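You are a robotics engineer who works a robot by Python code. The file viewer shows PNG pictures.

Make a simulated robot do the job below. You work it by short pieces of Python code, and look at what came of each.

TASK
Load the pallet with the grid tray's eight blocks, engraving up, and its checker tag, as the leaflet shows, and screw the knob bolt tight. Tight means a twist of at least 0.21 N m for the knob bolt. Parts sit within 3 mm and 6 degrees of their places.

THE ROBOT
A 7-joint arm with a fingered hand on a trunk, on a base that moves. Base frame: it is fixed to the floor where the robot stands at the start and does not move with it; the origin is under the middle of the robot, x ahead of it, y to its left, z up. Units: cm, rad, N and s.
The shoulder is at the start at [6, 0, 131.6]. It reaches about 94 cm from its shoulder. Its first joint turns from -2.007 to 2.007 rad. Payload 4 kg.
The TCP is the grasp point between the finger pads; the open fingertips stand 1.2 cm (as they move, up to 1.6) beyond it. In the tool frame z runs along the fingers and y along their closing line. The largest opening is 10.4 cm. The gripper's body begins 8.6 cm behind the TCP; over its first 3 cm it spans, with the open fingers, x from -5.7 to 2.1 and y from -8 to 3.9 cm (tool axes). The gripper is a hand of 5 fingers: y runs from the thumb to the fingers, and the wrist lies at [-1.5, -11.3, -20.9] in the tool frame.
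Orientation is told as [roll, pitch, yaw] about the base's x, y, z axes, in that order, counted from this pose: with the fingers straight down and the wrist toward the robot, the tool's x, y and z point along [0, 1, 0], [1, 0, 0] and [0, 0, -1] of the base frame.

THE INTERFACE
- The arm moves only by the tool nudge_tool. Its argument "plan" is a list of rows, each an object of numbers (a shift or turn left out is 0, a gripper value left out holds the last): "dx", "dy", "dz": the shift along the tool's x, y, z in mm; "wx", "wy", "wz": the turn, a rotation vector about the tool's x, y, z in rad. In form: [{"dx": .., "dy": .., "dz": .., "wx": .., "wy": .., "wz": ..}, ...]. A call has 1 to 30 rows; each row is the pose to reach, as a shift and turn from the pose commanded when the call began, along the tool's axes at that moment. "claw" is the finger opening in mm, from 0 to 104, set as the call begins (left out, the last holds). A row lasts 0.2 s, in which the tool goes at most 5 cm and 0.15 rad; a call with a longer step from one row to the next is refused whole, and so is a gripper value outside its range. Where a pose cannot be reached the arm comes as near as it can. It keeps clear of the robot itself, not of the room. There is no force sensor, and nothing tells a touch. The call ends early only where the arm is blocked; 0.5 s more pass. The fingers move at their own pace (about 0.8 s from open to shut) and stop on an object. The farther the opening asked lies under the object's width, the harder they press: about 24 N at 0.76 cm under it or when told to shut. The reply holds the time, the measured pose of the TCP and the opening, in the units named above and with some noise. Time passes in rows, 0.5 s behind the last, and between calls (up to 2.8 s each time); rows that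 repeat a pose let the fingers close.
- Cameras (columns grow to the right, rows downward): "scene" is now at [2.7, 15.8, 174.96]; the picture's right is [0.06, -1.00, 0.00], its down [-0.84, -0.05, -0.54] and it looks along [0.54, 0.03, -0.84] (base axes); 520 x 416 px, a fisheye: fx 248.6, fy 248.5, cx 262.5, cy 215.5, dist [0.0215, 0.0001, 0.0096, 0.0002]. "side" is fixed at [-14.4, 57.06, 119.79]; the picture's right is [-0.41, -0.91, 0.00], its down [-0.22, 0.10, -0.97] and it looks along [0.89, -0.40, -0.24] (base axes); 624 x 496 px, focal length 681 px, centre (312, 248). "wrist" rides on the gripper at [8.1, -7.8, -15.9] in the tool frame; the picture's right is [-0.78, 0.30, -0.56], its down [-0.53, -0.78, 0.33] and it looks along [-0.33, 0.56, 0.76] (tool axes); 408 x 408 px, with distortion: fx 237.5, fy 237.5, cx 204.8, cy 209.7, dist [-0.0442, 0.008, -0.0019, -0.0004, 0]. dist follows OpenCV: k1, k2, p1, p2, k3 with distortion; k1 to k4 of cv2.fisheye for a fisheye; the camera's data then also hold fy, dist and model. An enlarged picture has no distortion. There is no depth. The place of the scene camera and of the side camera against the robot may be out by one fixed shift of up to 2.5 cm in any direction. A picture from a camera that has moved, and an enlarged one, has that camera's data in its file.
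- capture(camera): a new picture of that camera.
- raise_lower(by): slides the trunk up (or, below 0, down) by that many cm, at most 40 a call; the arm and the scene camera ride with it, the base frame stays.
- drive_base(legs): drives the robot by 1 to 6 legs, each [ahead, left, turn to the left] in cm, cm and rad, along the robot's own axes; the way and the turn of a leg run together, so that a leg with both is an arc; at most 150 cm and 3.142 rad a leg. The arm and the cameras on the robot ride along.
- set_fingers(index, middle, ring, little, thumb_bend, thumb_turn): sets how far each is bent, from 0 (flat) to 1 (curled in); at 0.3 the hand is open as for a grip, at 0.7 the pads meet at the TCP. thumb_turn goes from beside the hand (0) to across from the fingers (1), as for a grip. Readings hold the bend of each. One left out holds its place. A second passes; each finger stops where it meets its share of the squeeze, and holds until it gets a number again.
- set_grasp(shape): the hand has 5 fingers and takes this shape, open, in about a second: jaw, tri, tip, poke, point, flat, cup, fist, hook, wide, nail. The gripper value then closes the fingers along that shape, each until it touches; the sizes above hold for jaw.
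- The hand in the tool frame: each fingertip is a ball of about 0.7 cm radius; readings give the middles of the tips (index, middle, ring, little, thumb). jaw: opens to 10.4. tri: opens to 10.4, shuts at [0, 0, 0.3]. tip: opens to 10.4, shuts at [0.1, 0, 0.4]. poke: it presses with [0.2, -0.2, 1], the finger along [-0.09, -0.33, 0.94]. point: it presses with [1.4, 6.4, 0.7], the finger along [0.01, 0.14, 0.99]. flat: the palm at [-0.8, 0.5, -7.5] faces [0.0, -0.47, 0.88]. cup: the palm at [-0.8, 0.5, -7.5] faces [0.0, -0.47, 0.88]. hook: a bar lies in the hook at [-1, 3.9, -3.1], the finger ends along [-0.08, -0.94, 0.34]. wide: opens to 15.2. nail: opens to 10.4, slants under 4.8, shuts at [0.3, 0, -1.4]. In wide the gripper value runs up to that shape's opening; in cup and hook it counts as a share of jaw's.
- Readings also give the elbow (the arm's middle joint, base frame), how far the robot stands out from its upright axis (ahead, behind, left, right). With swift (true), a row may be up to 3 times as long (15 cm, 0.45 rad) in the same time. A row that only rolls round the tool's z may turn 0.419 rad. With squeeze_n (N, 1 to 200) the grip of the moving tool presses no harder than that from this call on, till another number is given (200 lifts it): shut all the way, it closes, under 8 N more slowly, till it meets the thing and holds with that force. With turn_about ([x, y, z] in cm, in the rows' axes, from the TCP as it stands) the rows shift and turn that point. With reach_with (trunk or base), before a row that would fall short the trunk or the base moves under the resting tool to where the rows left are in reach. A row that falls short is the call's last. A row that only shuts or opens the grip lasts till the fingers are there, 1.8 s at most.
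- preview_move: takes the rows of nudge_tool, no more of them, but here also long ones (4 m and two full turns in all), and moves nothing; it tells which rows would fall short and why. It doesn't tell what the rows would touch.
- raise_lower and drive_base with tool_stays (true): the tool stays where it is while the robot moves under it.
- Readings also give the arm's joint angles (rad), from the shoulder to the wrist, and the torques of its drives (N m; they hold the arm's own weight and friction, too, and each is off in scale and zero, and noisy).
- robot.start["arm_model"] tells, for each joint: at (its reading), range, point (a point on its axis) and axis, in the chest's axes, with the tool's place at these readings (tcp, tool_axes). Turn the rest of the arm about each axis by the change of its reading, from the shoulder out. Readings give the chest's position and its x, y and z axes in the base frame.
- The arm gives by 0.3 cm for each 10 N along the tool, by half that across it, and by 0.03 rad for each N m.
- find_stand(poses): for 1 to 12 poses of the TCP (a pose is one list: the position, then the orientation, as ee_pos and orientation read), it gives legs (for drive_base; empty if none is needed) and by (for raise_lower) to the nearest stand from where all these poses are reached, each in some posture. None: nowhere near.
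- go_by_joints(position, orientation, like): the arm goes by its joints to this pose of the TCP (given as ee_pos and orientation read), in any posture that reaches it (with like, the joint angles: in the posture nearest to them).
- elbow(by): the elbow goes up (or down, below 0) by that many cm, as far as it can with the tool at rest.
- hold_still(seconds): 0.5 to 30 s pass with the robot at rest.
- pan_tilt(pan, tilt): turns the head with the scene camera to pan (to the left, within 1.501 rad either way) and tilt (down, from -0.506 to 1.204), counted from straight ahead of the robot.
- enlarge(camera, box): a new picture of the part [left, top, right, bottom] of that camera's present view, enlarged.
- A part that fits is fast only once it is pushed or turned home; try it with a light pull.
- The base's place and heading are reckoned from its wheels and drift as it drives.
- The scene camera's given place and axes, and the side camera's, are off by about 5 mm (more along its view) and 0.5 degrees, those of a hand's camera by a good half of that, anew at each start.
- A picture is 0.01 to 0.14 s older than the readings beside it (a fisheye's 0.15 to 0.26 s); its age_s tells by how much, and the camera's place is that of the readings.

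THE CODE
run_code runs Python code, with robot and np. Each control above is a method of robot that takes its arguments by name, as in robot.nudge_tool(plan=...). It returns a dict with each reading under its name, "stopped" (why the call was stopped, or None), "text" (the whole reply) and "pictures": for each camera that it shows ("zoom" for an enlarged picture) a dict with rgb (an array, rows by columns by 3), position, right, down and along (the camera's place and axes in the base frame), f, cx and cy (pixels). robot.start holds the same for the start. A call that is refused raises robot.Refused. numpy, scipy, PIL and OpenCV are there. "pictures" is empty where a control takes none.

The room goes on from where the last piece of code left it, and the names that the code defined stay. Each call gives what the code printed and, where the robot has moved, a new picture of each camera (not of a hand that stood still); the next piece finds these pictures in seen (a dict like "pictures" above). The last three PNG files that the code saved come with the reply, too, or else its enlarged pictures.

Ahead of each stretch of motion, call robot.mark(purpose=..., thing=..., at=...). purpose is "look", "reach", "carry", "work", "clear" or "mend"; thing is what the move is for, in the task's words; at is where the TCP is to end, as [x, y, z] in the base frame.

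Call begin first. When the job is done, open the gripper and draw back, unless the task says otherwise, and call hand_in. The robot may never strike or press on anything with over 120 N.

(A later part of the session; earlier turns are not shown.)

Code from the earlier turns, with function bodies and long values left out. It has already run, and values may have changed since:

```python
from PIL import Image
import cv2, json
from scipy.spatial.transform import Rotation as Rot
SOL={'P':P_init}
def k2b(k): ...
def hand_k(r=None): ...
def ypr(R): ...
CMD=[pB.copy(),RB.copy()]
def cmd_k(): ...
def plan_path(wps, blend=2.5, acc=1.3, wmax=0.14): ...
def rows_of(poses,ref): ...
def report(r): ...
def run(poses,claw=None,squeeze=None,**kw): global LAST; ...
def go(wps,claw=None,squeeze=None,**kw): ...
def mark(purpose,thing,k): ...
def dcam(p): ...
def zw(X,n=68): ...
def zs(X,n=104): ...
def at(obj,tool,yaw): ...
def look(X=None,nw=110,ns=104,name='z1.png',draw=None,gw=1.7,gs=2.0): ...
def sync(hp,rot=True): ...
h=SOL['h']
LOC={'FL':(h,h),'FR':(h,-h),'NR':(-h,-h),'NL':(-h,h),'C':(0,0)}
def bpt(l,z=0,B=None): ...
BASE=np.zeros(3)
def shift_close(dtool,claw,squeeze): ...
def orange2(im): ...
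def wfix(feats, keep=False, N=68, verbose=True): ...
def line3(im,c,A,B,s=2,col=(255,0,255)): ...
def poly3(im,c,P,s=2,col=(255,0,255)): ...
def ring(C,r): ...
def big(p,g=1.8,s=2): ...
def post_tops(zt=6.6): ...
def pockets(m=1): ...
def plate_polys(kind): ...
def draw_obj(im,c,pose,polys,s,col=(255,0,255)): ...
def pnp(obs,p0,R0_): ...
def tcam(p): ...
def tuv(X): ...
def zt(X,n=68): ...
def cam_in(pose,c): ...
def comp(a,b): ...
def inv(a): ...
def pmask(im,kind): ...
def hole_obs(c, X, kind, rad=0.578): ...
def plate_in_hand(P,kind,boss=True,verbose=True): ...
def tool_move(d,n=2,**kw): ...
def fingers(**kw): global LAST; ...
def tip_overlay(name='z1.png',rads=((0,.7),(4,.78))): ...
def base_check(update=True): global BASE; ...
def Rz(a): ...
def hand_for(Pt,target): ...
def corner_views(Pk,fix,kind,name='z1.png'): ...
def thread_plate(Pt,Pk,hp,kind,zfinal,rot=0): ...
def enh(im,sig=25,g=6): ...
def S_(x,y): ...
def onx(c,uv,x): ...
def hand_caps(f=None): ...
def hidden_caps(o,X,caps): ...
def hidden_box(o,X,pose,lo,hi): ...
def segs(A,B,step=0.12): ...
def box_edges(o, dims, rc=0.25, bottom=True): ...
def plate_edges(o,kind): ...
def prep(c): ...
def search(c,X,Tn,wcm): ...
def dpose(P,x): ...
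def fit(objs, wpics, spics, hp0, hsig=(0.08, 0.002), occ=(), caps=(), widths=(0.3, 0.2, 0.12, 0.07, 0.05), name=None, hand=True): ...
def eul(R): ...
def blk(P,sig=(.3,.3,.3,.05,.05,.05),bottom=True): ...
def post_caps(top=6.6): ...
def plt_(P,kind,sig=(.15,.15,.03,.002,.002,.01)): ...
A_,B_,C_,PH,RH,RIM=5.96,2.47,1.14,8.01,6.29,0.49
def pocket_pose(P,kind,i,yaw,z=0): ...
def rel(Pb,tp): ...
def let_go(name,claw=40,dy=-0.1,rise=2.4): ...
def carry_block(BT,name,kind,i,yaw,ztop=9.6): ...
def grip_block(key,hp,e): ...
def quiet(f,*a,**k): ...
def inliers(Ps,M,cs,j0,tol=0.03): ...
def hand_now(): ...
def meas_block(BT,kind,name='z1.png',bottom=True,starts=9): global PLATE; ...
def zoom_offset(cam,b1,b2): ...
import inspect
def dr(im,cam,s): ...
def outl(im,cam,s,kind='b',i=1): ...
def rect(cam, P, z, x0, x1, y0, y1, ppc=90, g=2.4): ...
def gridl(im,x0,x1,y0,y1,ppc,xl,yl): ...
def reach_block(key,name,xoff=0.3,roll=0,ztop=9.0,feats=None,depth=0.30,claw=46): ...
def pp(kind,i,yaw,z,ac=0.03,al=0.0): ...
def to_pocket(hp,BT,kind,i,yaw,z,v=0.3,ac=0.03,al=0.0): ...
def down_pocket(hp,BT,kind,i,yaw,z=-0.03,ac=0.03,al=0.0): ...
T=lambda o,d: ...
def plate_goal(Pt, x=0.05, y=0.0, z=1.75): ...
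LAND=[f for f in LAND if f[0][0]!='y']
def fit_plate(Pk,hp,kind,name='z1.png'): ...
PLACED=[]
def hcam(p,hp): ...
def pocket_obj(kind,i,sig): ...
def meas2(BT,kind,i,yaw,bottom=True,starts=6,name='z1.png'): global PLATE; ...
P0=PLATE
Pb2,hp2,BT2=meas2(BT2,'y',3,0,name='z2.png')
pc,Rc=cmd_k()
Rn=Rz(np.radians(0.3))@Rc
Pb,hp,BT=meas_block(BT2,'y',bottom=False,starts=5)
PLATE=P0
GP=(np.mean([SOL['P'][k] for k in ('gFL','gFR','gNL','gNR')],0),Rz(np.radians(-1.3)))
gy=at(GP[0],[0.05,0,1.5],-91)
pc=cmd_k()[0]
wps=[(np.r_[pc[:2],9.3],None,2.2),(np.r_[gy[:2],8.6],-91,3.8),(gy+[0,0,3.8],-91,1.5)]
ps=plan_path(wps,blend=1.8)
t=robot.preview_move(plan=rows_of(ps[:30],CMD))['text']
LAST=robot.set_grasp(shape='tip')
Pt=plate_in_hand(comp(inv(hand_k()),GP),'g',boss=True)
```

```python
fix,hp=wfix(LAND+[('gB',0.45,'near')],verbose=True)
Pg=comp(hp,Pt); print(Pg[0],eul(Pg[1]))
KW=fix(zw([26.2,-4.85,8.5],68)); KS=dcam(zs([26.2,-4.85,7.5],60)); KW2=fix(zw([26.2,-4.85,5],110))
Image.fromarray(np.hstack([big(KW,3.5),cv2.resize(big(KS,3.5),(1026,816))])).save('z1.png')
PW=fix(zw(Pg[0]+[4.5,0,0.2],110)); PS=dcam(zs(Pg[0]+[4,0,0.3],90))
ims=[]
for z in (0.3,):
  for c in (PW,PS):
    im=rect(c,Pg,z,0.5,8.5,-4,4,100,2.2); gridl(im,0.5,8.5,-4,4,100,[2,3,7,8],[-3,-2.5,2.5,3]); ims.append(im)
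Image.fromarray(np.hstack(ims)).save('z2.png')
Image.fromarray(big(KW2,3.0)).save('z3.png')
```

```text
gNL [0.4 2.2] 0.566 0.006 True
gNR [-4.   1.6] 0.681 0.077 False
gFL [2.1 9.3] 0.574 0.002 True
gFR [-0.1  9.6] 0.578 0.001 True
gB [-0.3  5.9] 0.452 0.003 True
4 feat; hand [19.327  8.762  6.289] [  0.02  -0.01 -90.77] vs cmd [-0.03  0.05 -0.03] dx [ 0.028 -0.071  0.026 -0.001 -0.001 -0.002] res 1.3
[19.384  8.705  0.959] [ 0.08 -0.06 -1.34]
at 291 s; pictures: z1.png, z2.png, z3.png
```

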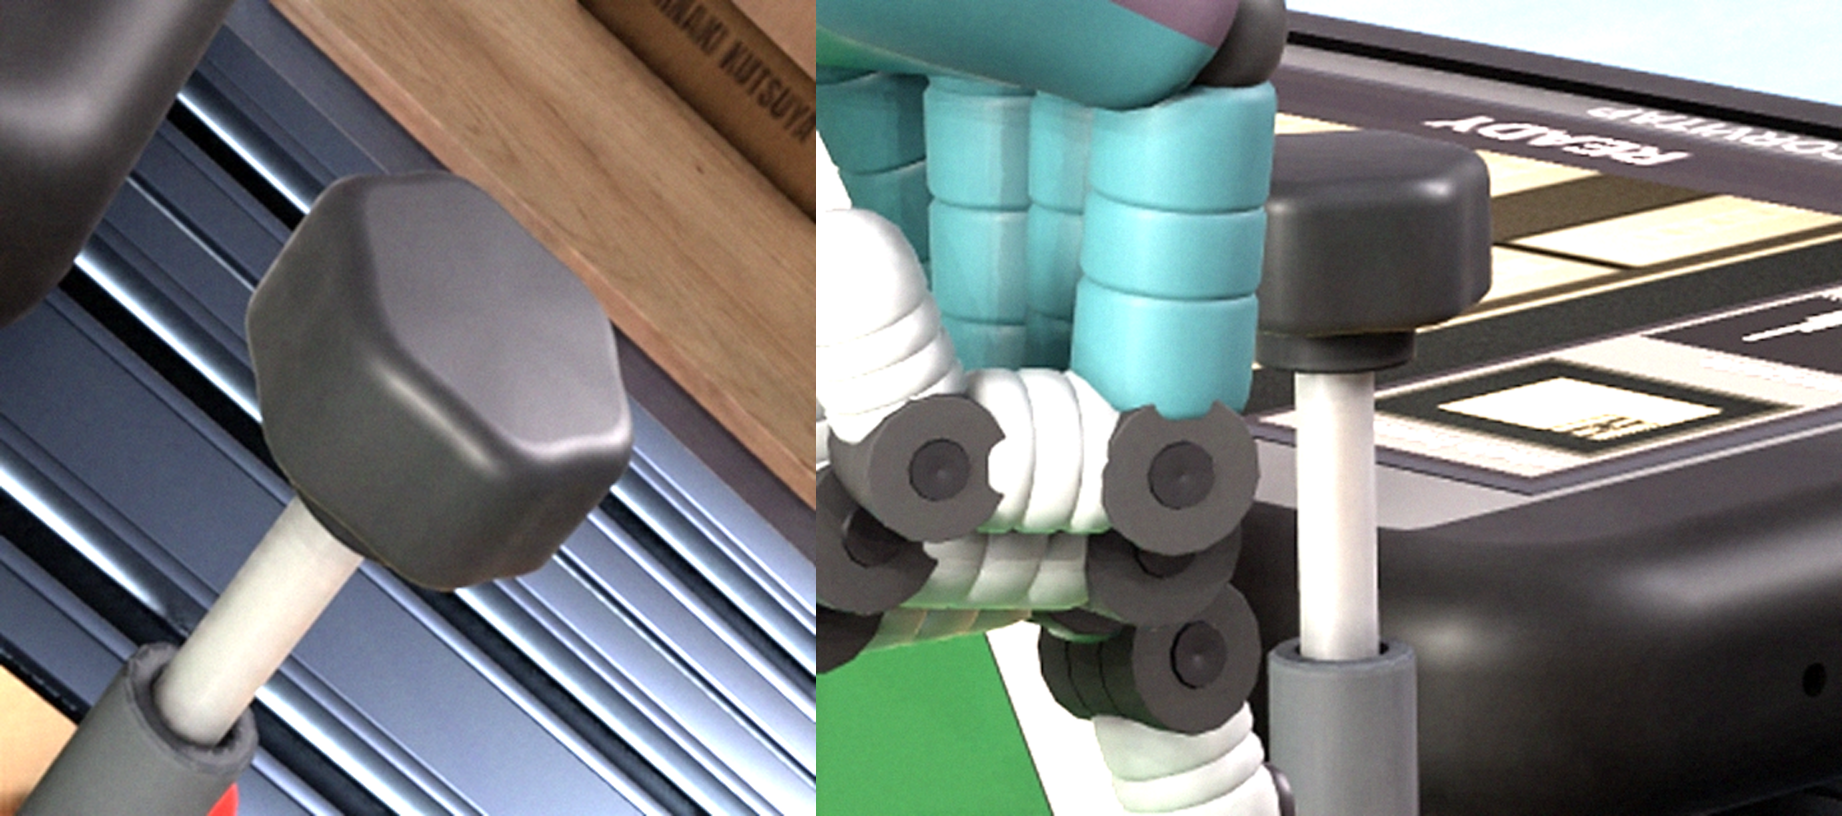

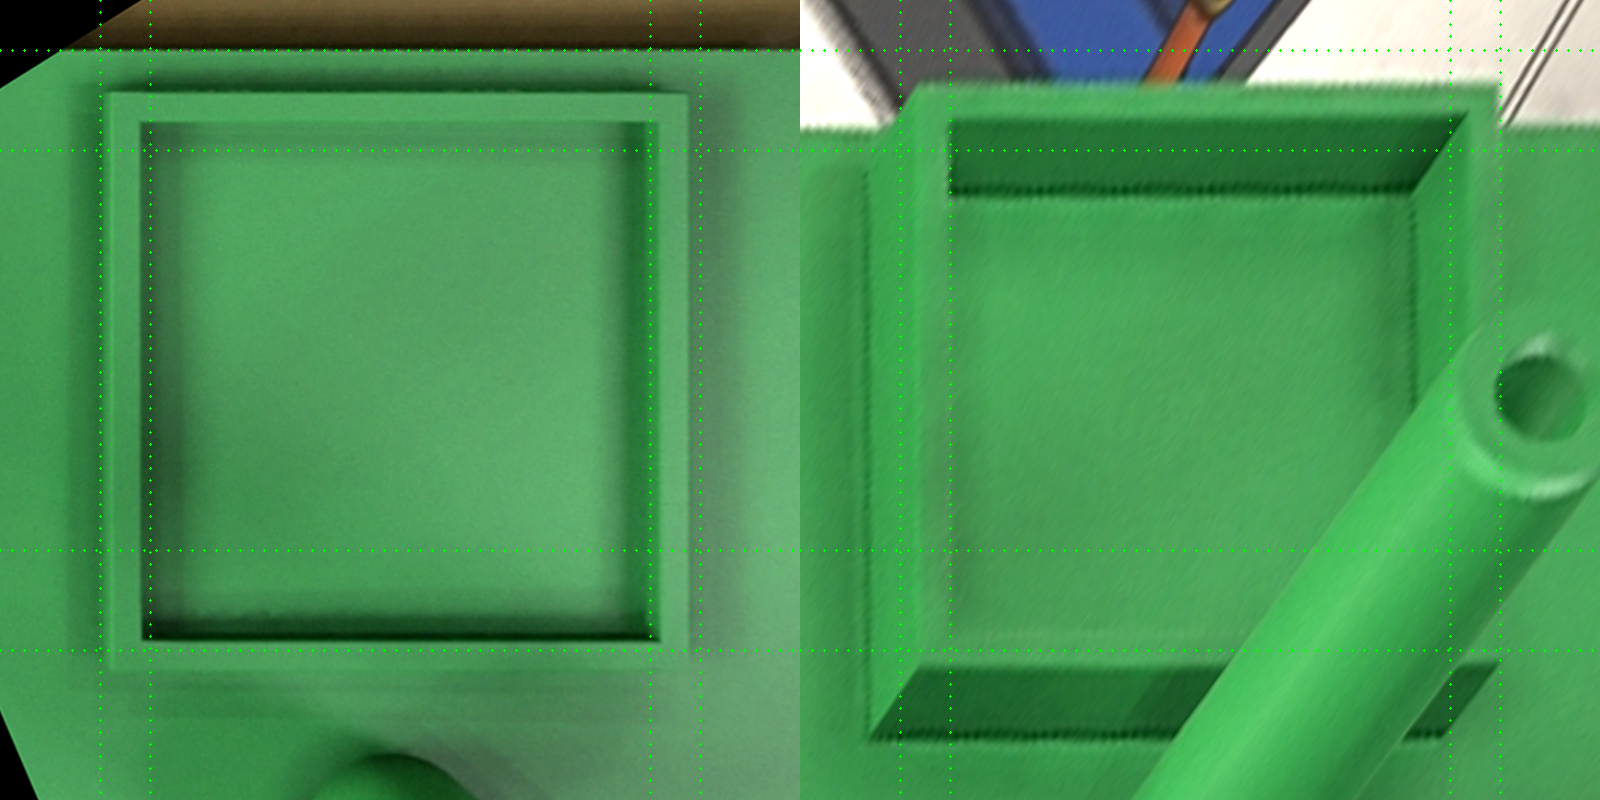

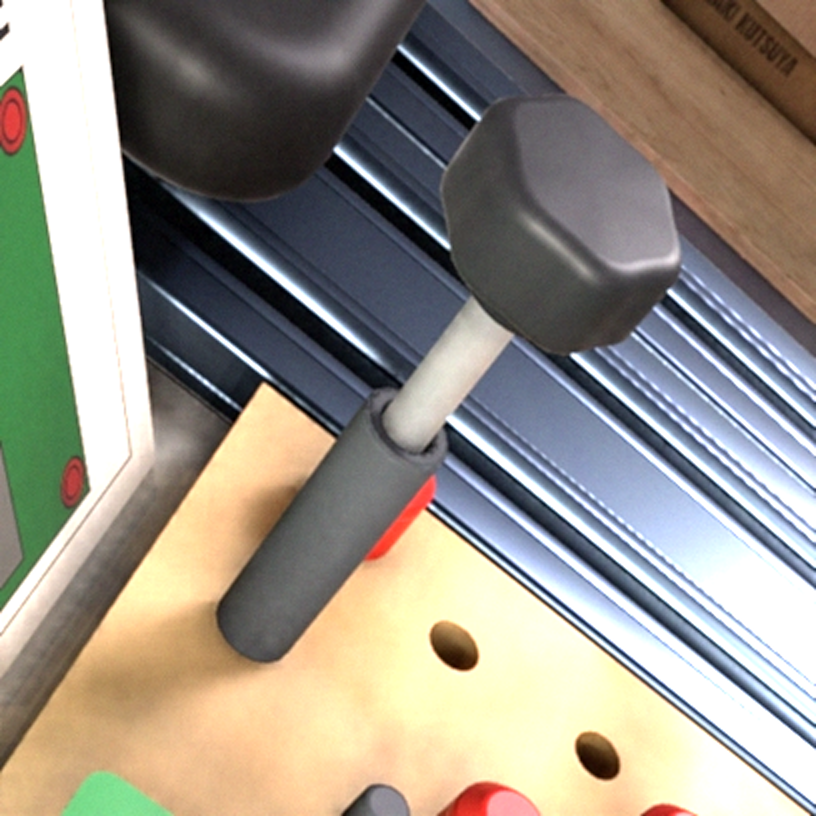

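```python
TAGP=dict(c=4.69,half=2.59,wall=0.3,h=0.35)
c0=cmd_k(); p,R=plate_goal(Pt,x=0.03,z=1.48); print(p,ypr(R))
r=go([(p+[0,0,2.4],R,0.9),(p,R,1.0)],claw=38,blend=1.0)
Pt=plate_in_hand(comp(inv((p,R)),comp(c0,Pt)),'g',boss=False)
print(r['fingertips'])
tip_overlay()
```

```text
[19.381  8.658  2.469] [  0.289  -0.008 -91.001]
t 294.3 tcp [19.345  8.732  2.466] ypr [  0.21   0.02 -90.77] err [-0.04  0.07 -0.  ] w 3.5 stop None q [-0.38  1.55 -0.18  0.44 -0.43  1.42  2.06]
Traceback (most recent call last):
  File "code130", line 4, in <module>
    Pt=plate_in_hand(comp(inv((p,R)),comp(c0,Pt)),'g',boss=False)
  File "code54", line 34, in plate_in_hand
    X=np.array([s*h,t*h,0]); Xt=P[0]+P[1]@X; uv=tuv(Xt)
                                                ~~~^^^^
  File "code54", line 6, in tuv
    return cv2.projectPoints(Y.reshape(-1,3),np.zeros(3),np.zeros(3),KW,DW)[0].reshape(-1,2).squeeze()
           ~~~~~~~~~~~~~~~~~^^^^^^^^^^^^^^^^^^^^^^^^^^^^^^^^^^^^^^^^^^^^^^^
cv2.error: OpenCV(4.12.0) :-1: error: (-5:Bad argument) in function 'projectPoints'
> Overload resolution failed:
>  - cameraMatrix is not a numpy array, neither a scalar
>  - Expected Ptr<cv::UMat> for argument 'cameraMatrix'
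at 294 s; pictures: scene, wrist, side
```

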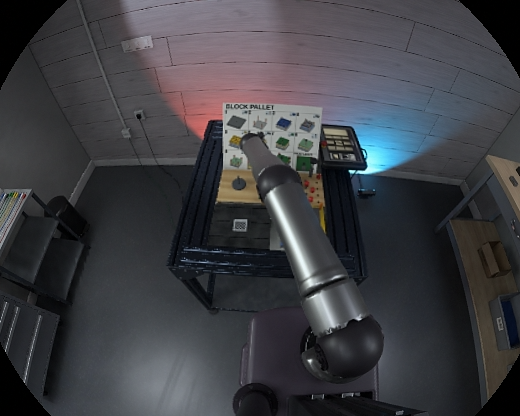

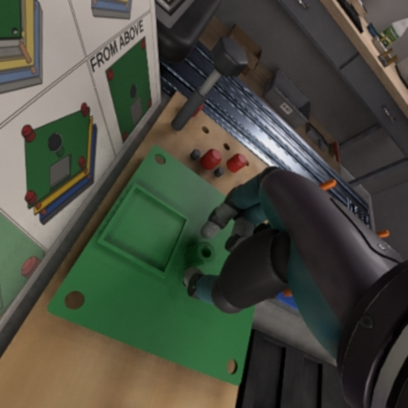

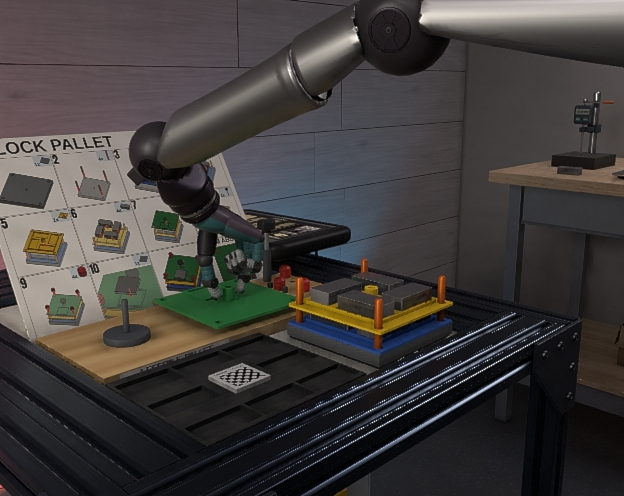

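```python
import types
KNOB_W,KNOB_S,KNOB_W2=KW,KS,KW2
for n,f in list(globals().items()):
    if isinstance(f,types.FunctionType):
        names=set(f.__code__.co_names)
        for cst in f.__code__.co_consts:
            if isinstance(cst,types.CodeType): names|=set(cst.co_names)
        hit=names&{'KW','KS','KW2','PW','PS','GP','YP','P0','T','X','I3','TAGP','c0','t','d','o'}
        if hit: print(n,hit)
KW=np.array([[237.5,0,204.8],[0,237.5,209.7],[0,0,1.]])
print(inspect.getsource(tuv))
Pt=plate_in_hand(comp(inv((p,R)),comp(c0,Pt)),'g',boss=False)
print(LAST['fingertips'])
tip_overlay()
```

```text
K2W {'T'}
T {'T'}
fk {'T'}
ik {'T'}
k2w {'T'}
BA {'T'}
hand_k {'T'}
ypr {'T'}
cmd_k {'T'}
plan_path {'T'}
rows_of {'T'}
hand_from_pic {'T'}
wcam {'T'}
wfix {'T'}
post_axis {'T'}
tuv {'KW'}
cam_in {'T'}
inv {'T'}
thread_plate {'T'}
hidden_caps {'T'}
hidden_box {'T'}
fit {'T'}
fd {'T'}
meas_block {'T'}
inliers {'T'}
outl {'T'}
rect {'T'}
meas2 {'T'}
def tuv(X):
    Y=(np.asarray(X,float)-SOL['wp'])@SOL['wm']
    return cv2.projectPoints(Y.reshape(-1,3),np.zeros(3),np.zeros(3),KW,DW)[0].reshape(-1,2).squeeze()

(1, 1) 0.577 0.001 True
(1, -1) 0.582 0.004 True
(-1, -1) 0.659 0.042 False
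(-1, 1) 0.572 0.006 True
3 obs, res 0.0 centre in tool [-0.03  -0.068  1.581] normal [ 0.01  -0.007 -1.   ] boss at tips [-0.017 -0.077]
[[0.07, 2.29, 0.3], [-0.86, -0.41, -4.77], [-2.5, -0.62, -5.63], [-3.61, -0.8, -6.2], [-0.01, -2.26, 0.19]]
at 294 s; pictures: z1.png
```

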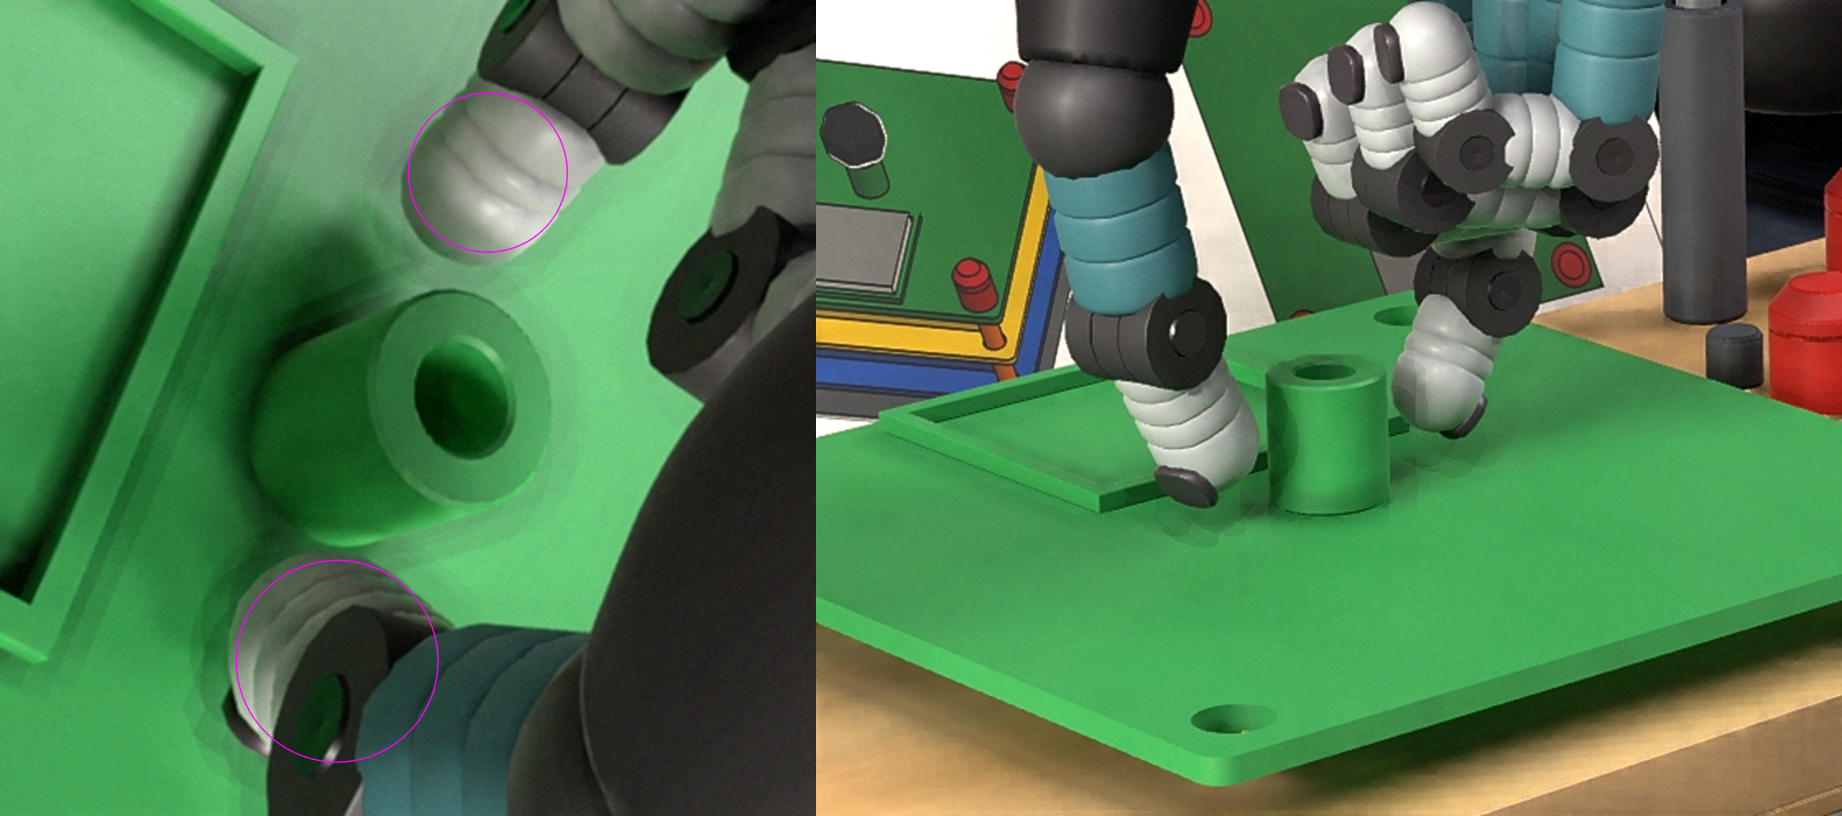

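```python
r=shift_close([-0.04,-0.06,0.08],0,14)
Pt=plate_in_hand(Pt,'g',boss=False,verbose=False)
assert abs(Pt[0][0])<0.25 and r['width']>1.2
mark('carry','green lid',at(bpt('C',5.35),[0,0,1.5],90))
pc,Rc=cmd_k()
r=go([(pc+[0,0,3.6],None,0.9)],acc=0.5)
print(r['fingertips'])
Pt=plate_in_hand(Pt,'g',verbose=True)
look(hand_k()[0]-[0,0,2],170,170)
```

```text
t 295.3 tcp [19.409  8.847  2.456] ypr [  0.09  -0.04 -90.94] err [0.07 0.13 0.07] w 1.17 stop None q [-0.38  1.56 -0.18  0.43 -0.43  1.42  2.06]
[[-0.03, 1.3, 0.48], [-0.78, -0.32, -4.7], [-2.49, -0.74, -5.51], [-3.59, -0.74, -6.13], [-0.06, -1.66, 0.36]]
3 obs, res 0.0 centre in tool [-0.021 -0.017  1.479] normal [ 0.01  -0.007 -1.   ] boss at tips [-0.01  -0.025]
Traceback (most recent call last):
  File "code132", line 3, in <module>
    assert abs(Pt[0][0])<0.25 and r['width']>1.2
           ^^^^^^^^^^^^^^^^^^^^^^^^^^^^^^^^^^^^^
AssertionError
at 295 s; pictures: scene, wrist, side, 1827_zoom.png, 1828_zoom.png, 1829_zoom.png
```

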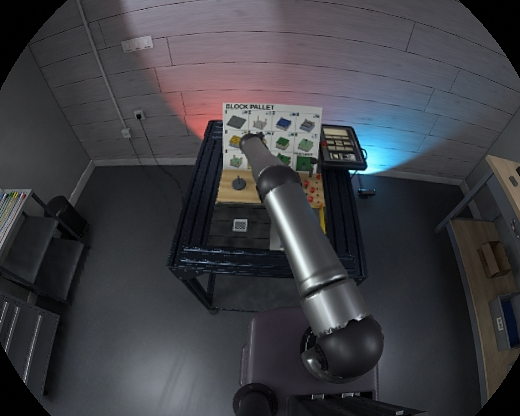

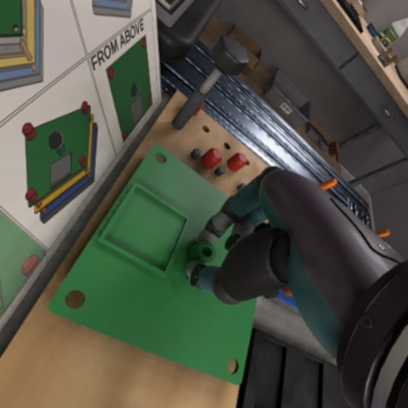

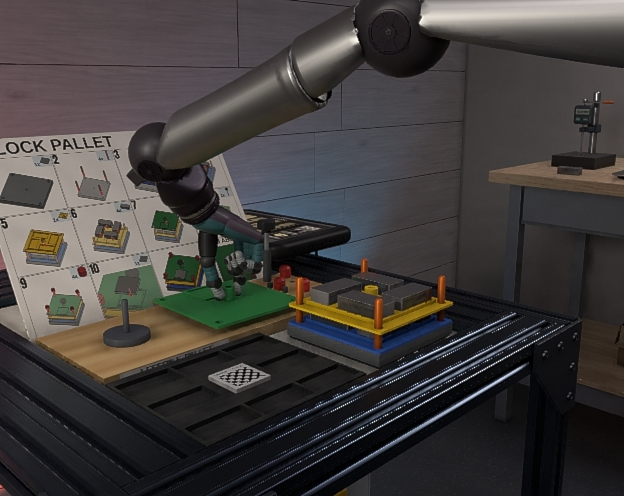

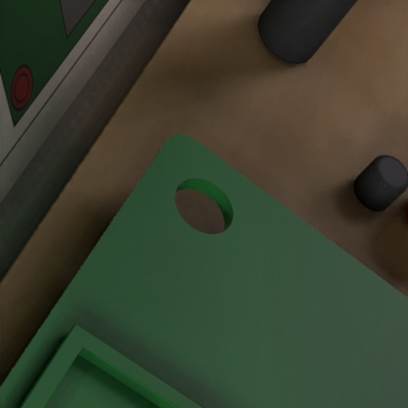

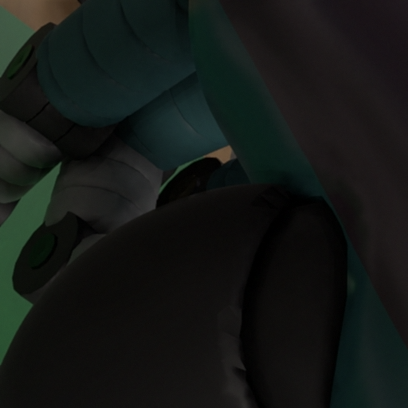

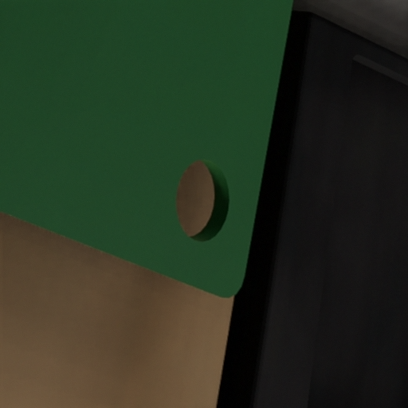

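```python
mark('carry','green lid',at(bpt('C',5.35),[0,0,1.5],90))
pc,Rc=cmd_k()
r=go([(pc+[0,0,3.6],None,0.9)],acc=0.5)
print(r['fingertips'])
Pt=plate_in_hand(Pt,'g',verbose=True)
look(hand_k()[0]-[0,0,2],170,170)
```

```text
t 297.0 tcp [19.262  8.933  5.936] ypr [  0.21  -0.1  -90.71] err [-0.08  0.21 -0.05] w 1.2 stop None q [-0.39  1.47 -0.18  0.51 -0.42  1.42  2.05]
[[0.12, 1.2, 0.34], [-0.91, -0.22, -5.89], [-2.5, -0.56, -6.54], [-3.76, -0.64, -7.03], [0.1, -1.52, 0.3]]
(1, 1) 0.585 0.0 True
(1, -1) 0.579 0.005 True
(-1, -1) 0.49 0.043 False
(-1, 1) 0.576 0.003 True
boss 0.5 0.007 True
4 obs, res 1.1 centre in tool [-0.08  -0.113  1.48 ] normal [-0.006  0.025 -1.   ] boss at tips [-0.086 -0.085]
at 297 s; pictures: scene, wrist, side, z1.png
```

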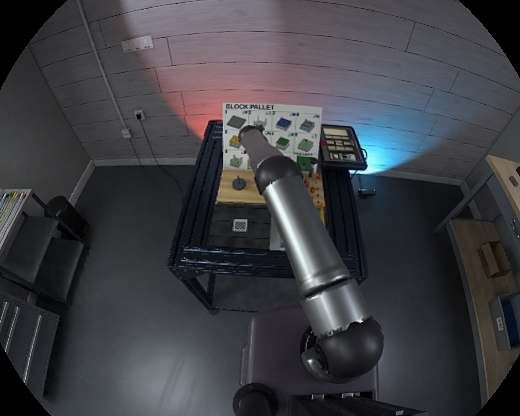

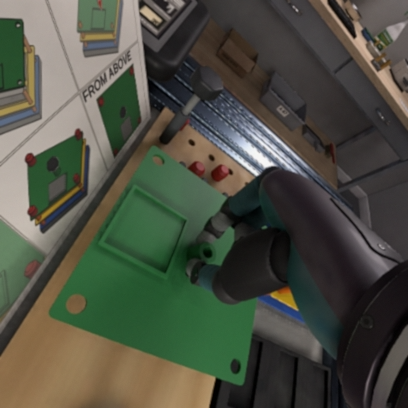

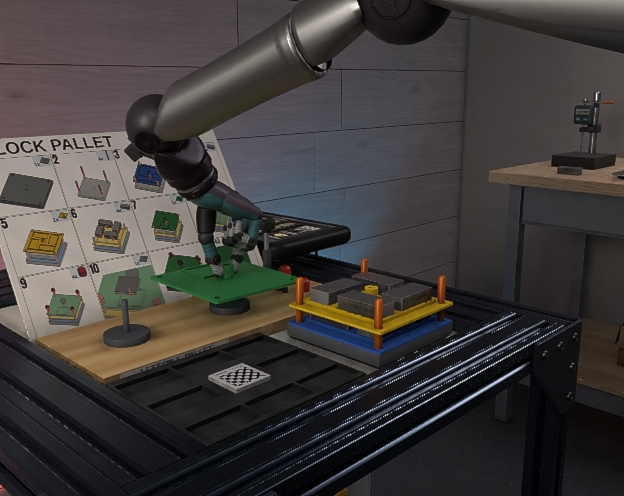

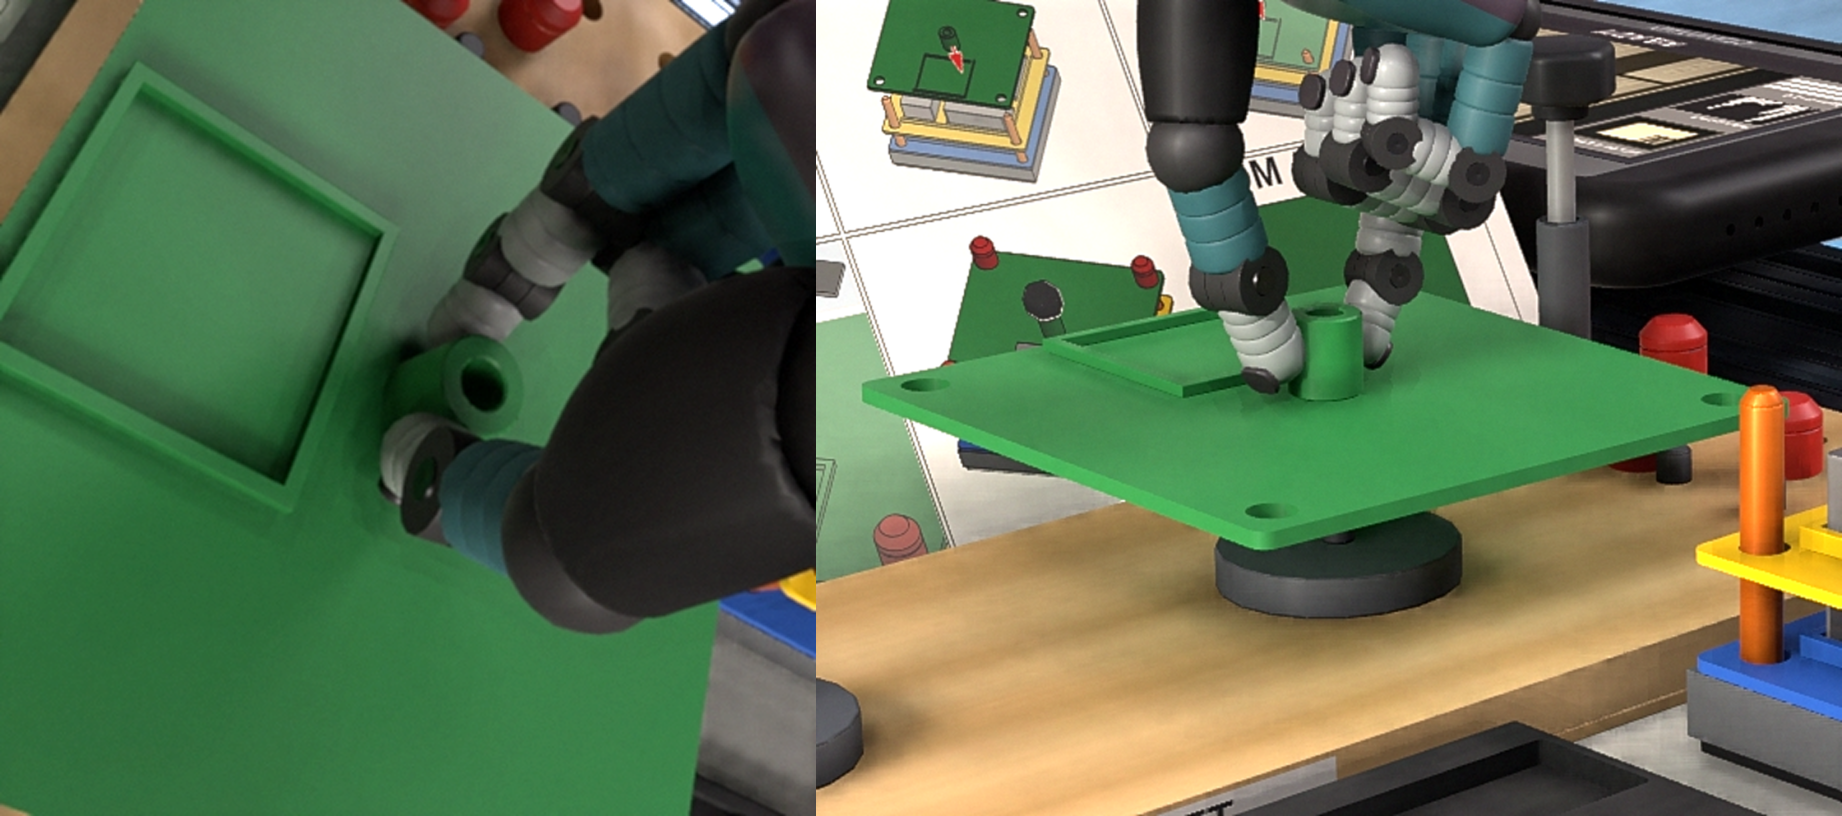

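```python
LAND=[]
p,R=hand_for(Pt,(bpt('C',7.55),Rz(BASE[2]+np.pi))); pc,Rc=cmd_k(); print(p,ypr(R))
def turned(a): return Rz(np.radians(a))@Rc
wps=[(np.array([17.6,8.2,9.9]),turned(14),1.3),(np.array([8.5,4.0,10.3]),Rz(np.radians(-88))@R,2.0),(p+[0,0,1.2],Rz(np.radians(-4))@R,2.0),(p,R,0.6)]
ps=plan_path(wps,acc=0.55,blend=1.2,wmax=0.147); print(len(ps))
t=robot.preview_move(plan=rows_of(ps[1::2]+[ps[-1]],CMD))['text']; print(t)
assert 'every row is in reach' in t
r=run(ps); print(r['fingertips'])
Pt=plate_in_hand(Pt,'g',verbose=True)
hp=hand_k(); Pk=comp(hp,Pt); print(Pk[0]-bpt('C'),Rot.from_matrix(Pk[1]).as_euler('xyz',degrees=True),np.degrees(BASE[2]))
look(Pk[0],300,190)
```

```text
[-0.221 -0.076  9.032] [-0.096 -1.531 90.157]
26
every row is in reach
fingertips at the last pose, as now bent (base frame): [[62.5, 14.6, 95.3], [64.0, 13.5, 101.5], [65.6, 13.7, 102.1], [66.7, 14.1, 102.6], [63.5, 12.1, 95.3]]
t 302.8 tcp [-0.239  0.077  9.071] ypr [-0.15 -1.22 90.4 ] err [-0.02  0.15  0.04] w 1.21 stop None q [-0.38  1.13 -0.84  1.63 -1.69 -1.45  0.5 ]
[[0.11, 1.19, 0.41], [-0.91, -0.22, -5.89], [-2.44, -0.41, -6.55], [-3.68, -0.55, -7.03], [0.17, -1.4, 0.18]]
(1, 1) 0.565 0.004 True
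(1, -1) 0.579 0.003 True
(-1, -1) 0.468 0.048 False
(-1, 1) 0.566 0.005 True
boss 0.468 0.004 True
4 obs, res 0.5 centre in tool [-0.127 -0.109  1.498] normal [-0.02   0.033 -0.999] boss at tips [-0.15  -0.072]
[0.031 0.15  7.572] [   0.742   -0.773 -179.204] 0.7126612348540051
at 303 s; pictures: scene, wrist, side, z1.png
```

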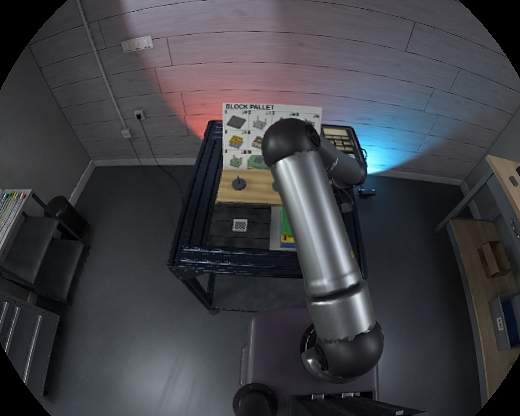

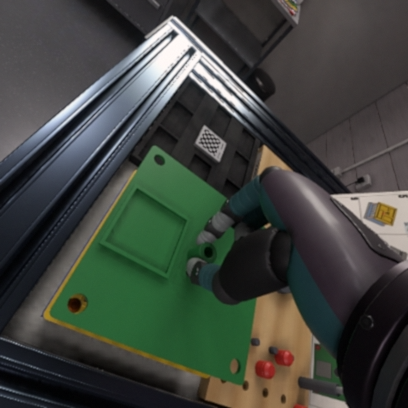

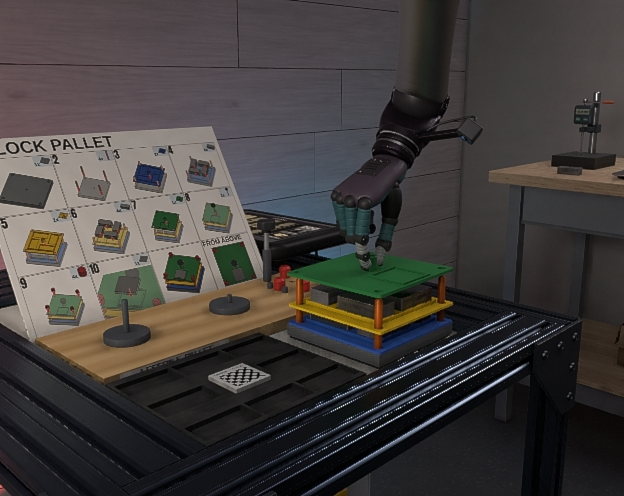

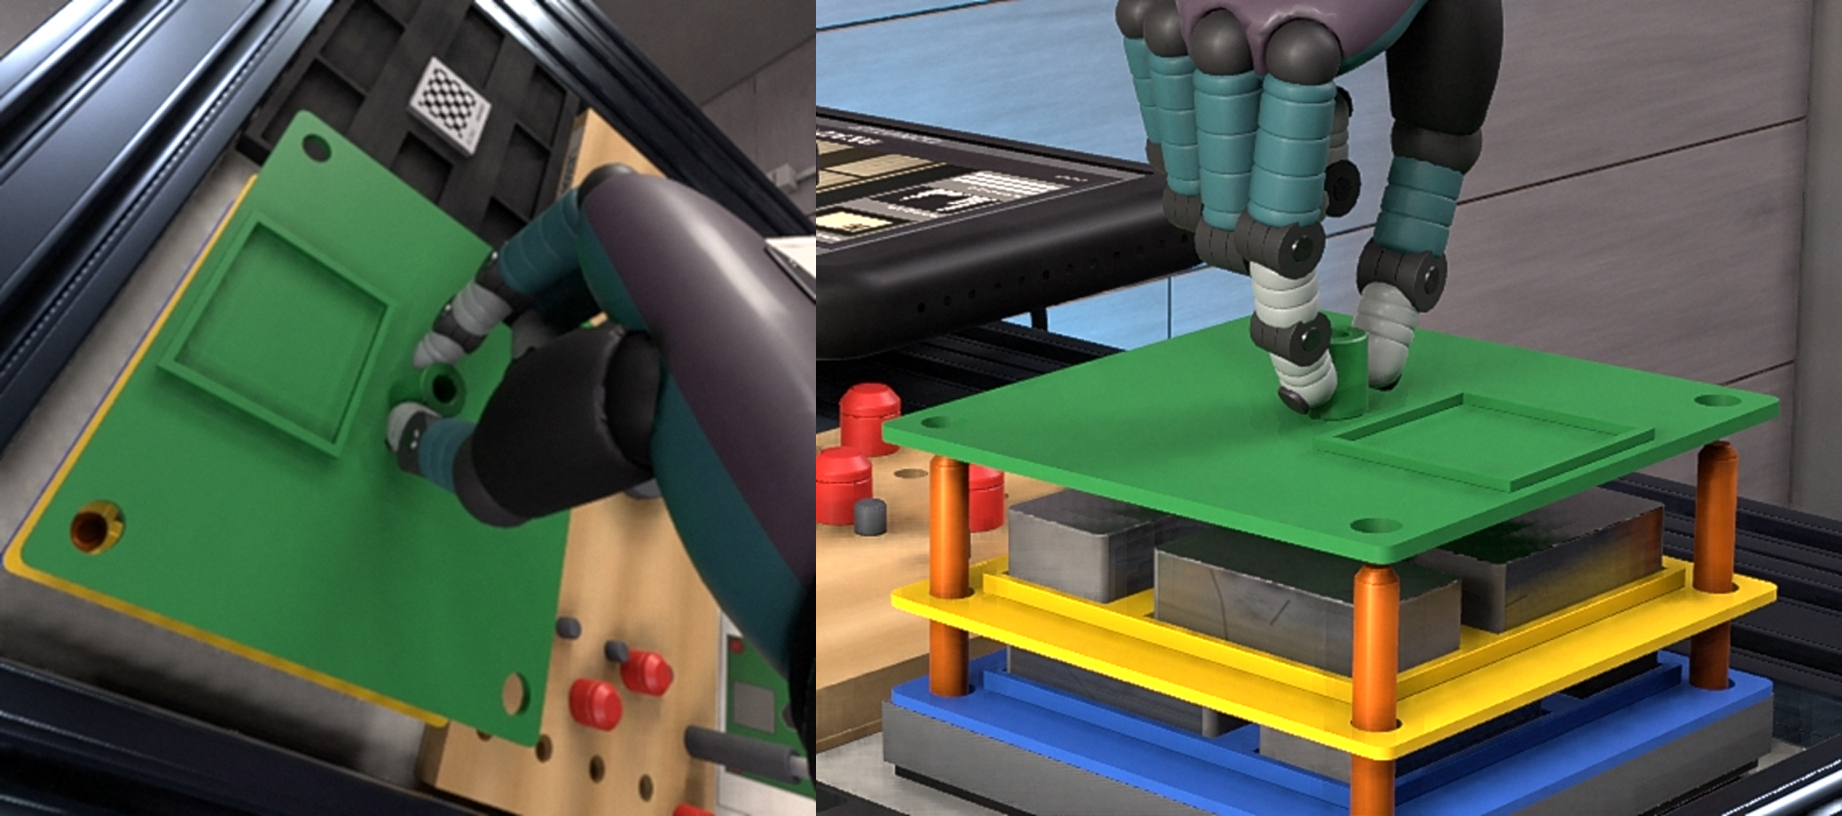

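```python
def green_edges(o):
    E=[]
    for s in(1,-1): E+=[segs((s*PH,-7.4,0),(s*PH,7.4,0),.25),segs((-7.4,s*PH,0),(7.4,s*PH,0),.25)]
    c,a,z=TAGP['c'],TAGP['half'],TAGP['h']
    for s in(1,-1): E+=[segs((c+s*a,-a+.15,z),(c+s*a,a-.15,z),.2),segs((c-a+.15,s*a,z),(c+a-.15,s*a,z),.2)]
    for s in(1,-1):
        for t in (1,-1):
            E.append((np.array(ring([s*h,t*h,0],.578))[::2],np.cross([0,0,1],np.array(ring([0,0,0],1)))[::2]))
    return np.vstack([e[0] for e in E]),np.vstack([e[1] for e in E])
def fit_green(Pk,hp,name='z1.png',hs=(.12,.003),sig=(.15,.15,.15,.02,.02,.02)):
    w=[zw(Pk[0]+Pk[1]@[3,0,0],330)]; s=[zs(Pk[0],180)]
    o=dict(pose=Pk,sig=np.array(sig),edges=green_edges,self=[(np.array([0,0,.6]),np.array([0,0,1.0]),.93)],wide=0.6)
    Ps,hp1,M,cs=fit([o],w,s,hp,hsig=hs,widths=(.35,.25,.15,.1),name=name)
    P=Ps[0]; print(P[0]-bpt('C'),Rot.from_matrix(P[1]@Rz(np.pi)).as_euler('xyz',degrees=True).round(2),'base yaw',np.degrees(BASE[2]).round(2),'hand-cmd',(hp1[0]-cmd_k()[0]).round(2))
    for n in ('FL','FR','NR','NL'): print(n,(P[0]+P[1]@np.r_[-np.array(LOC[n]),0]-bpt(n)).round(2),end='; ')
    return P,hp1
base_check()
Pk2,hp2=fit_green(Pk,hp,'z2.png')
ims=[]
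c=hcam(zw(bpt('NR',6.6),68),hp2); im=big(c,2.4,1); poly3(im,c,ring(bpt('NR',6.6),.27),1); ims.append(im)
for n in ('FL','NL','NR'):
    c=dcam(zs(bpt(n,6.6),104)); im=big(c,2.2,1); draw_obj(im,c,Pk2,plate_polys('g')[1:5],1); poly3(im,c,ring(bpt(n,6.6),.27),1); ims.append(im[44:452,108:516])
Image.fromarray(np.hstack(ims)).save('z1.png')
```

```text
base [-0.134 -0.151] 0.72 match [0.9, 0.88, 1.0] res 0.52
c0 o0 n314 0.015; c1 o0 n319 0.007
[0.013 0.096 7.516] [-0.62  0.95  0.89] base yaw 0.72 hand-cmd [-0.06  0.08  0.03]
FL [-0.01  0.12  7.33]; FR [0.03 0.12 7.48]; NR [0.04 0.08 7.7 ]; NL [-0.01  0.07  7.56];
at 303 s; pictures: z2.png, z1.png
```

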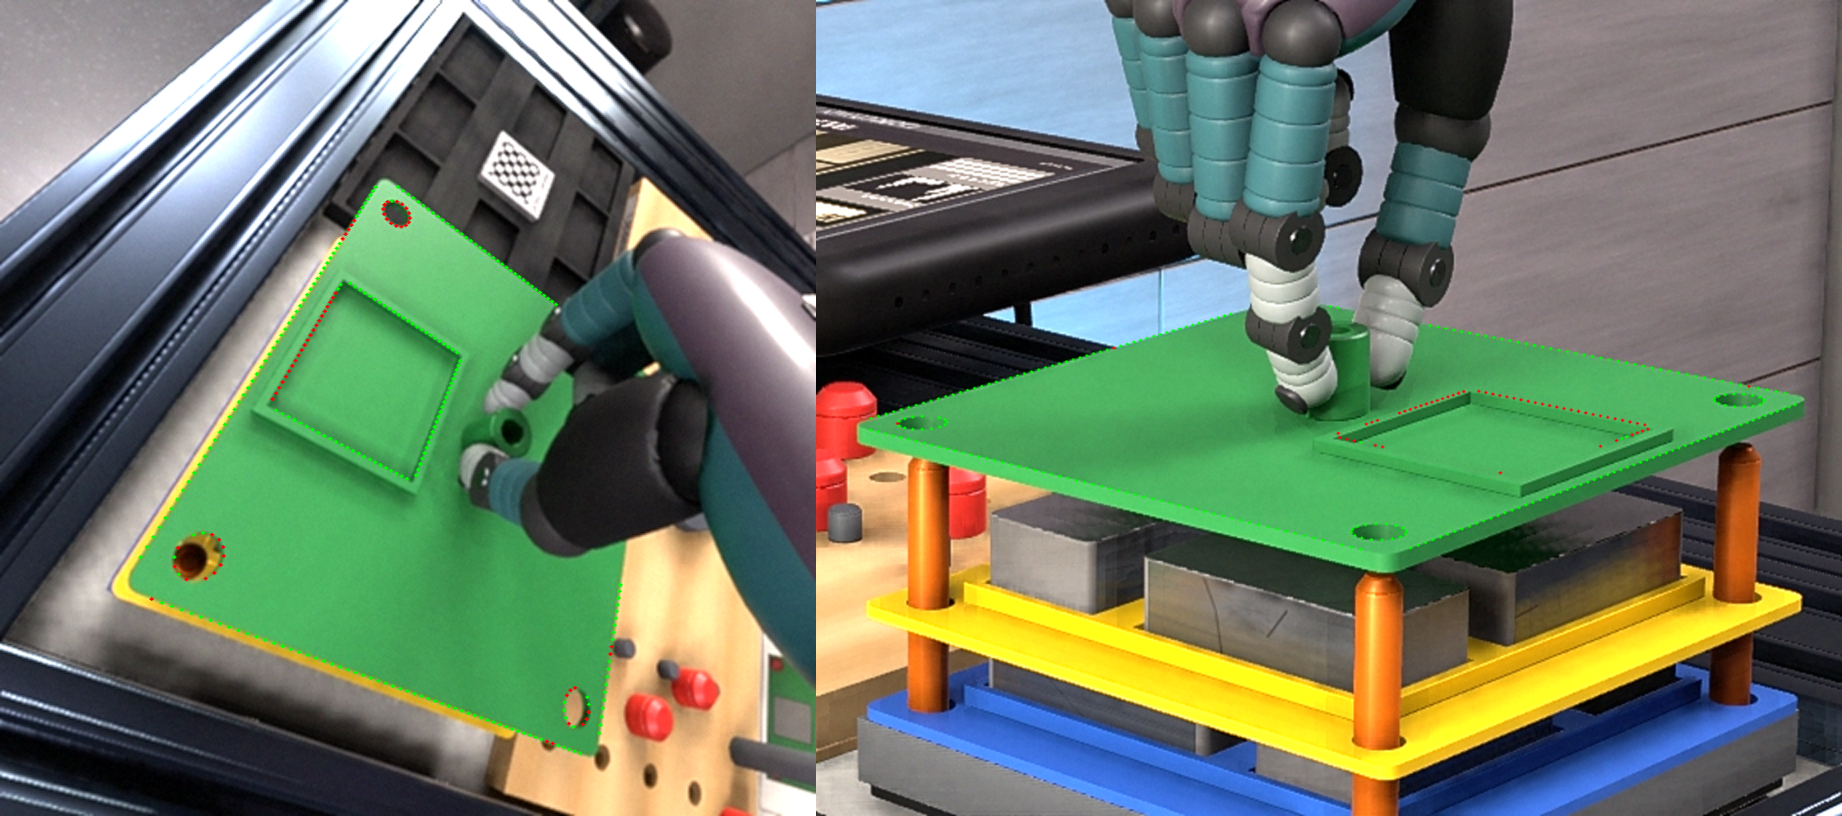

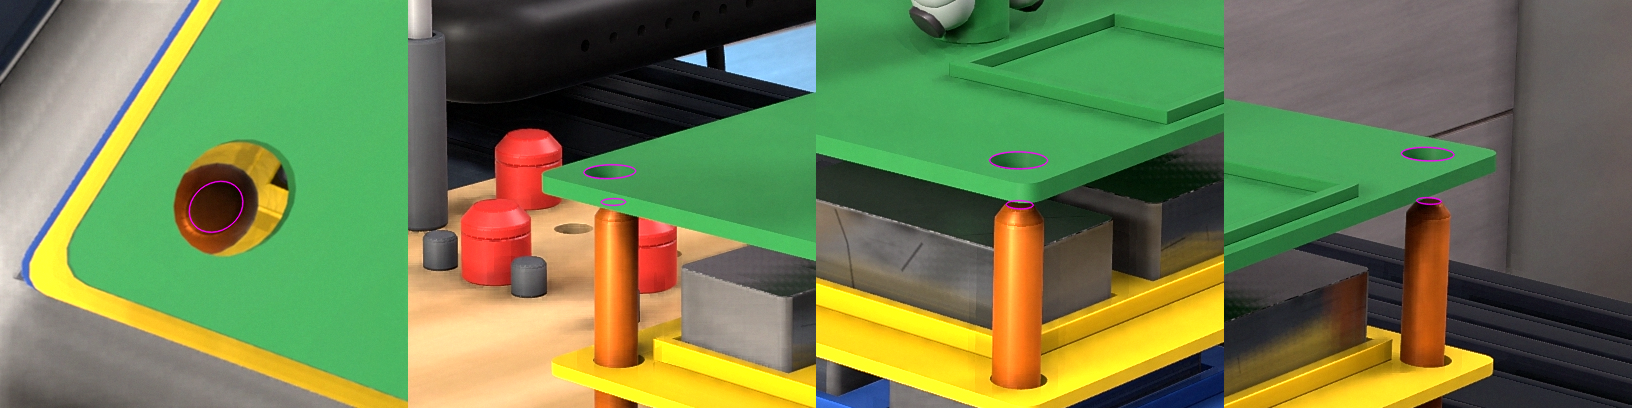

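```python
Pt=comp(inv(hp2),Pk2); sync(hp2)
p,R=hand_for(Pt,(bpt('C',7.25)+[-0.02,-0.03,0],Rz(BASE[2]+np.pi)))
r=go([(p,R,0.25),(p-[0,0,1.3],R,0.35)],blend=0); print(r['fingertips'])
hp=hand_k()
Pk2,hp2=fit_green(comp(hp,Pt),hp,'z2.png')
P2=comp(inv(hp2),Pk2); print('in hand',P2[0]-Pt[0],np.degrees(Rot.from_matrix(P2[1]@Pt[1].T).as_rotvec()))
```

```text
t 304.2 tcp [-0.245 -0.166  7.521] ypr [-1.29 -1.8  90.  ] err [ 0.1  -0.02  0.03] w 1.21 stop None q [-0.36  1.16 -0.81  1.64 -1.66 -1.43  0.46]
[[0.11, 1.19, 0.41], [-0.91, -0.22, -5.89], [-2.44, -0.41, -6.55], [-3.68, -0.55, -7.03], [0.17, -1.4, 0.18]]
c0 o0 n315 0.016; c1 o0 n319 0.006
[ 0.041 -0.135  5.966] [-0.16 -0.63  0.56] base yaw 0.72 hand-cmd [ 0.04 -0.12  0.02]
FL [ 0.06 -0.15  6.02]; FR [ 0.02 -0.15  6.06]; NR [ 0.02 -0.12  5.91]; NL [ 0.06 -0.12  5.87]; in hand [-0.018  0.013  0.005] [ 0.099 -0.495 -0.085]
at 304 s; pictures: scene, wrist, side, z2.png
```

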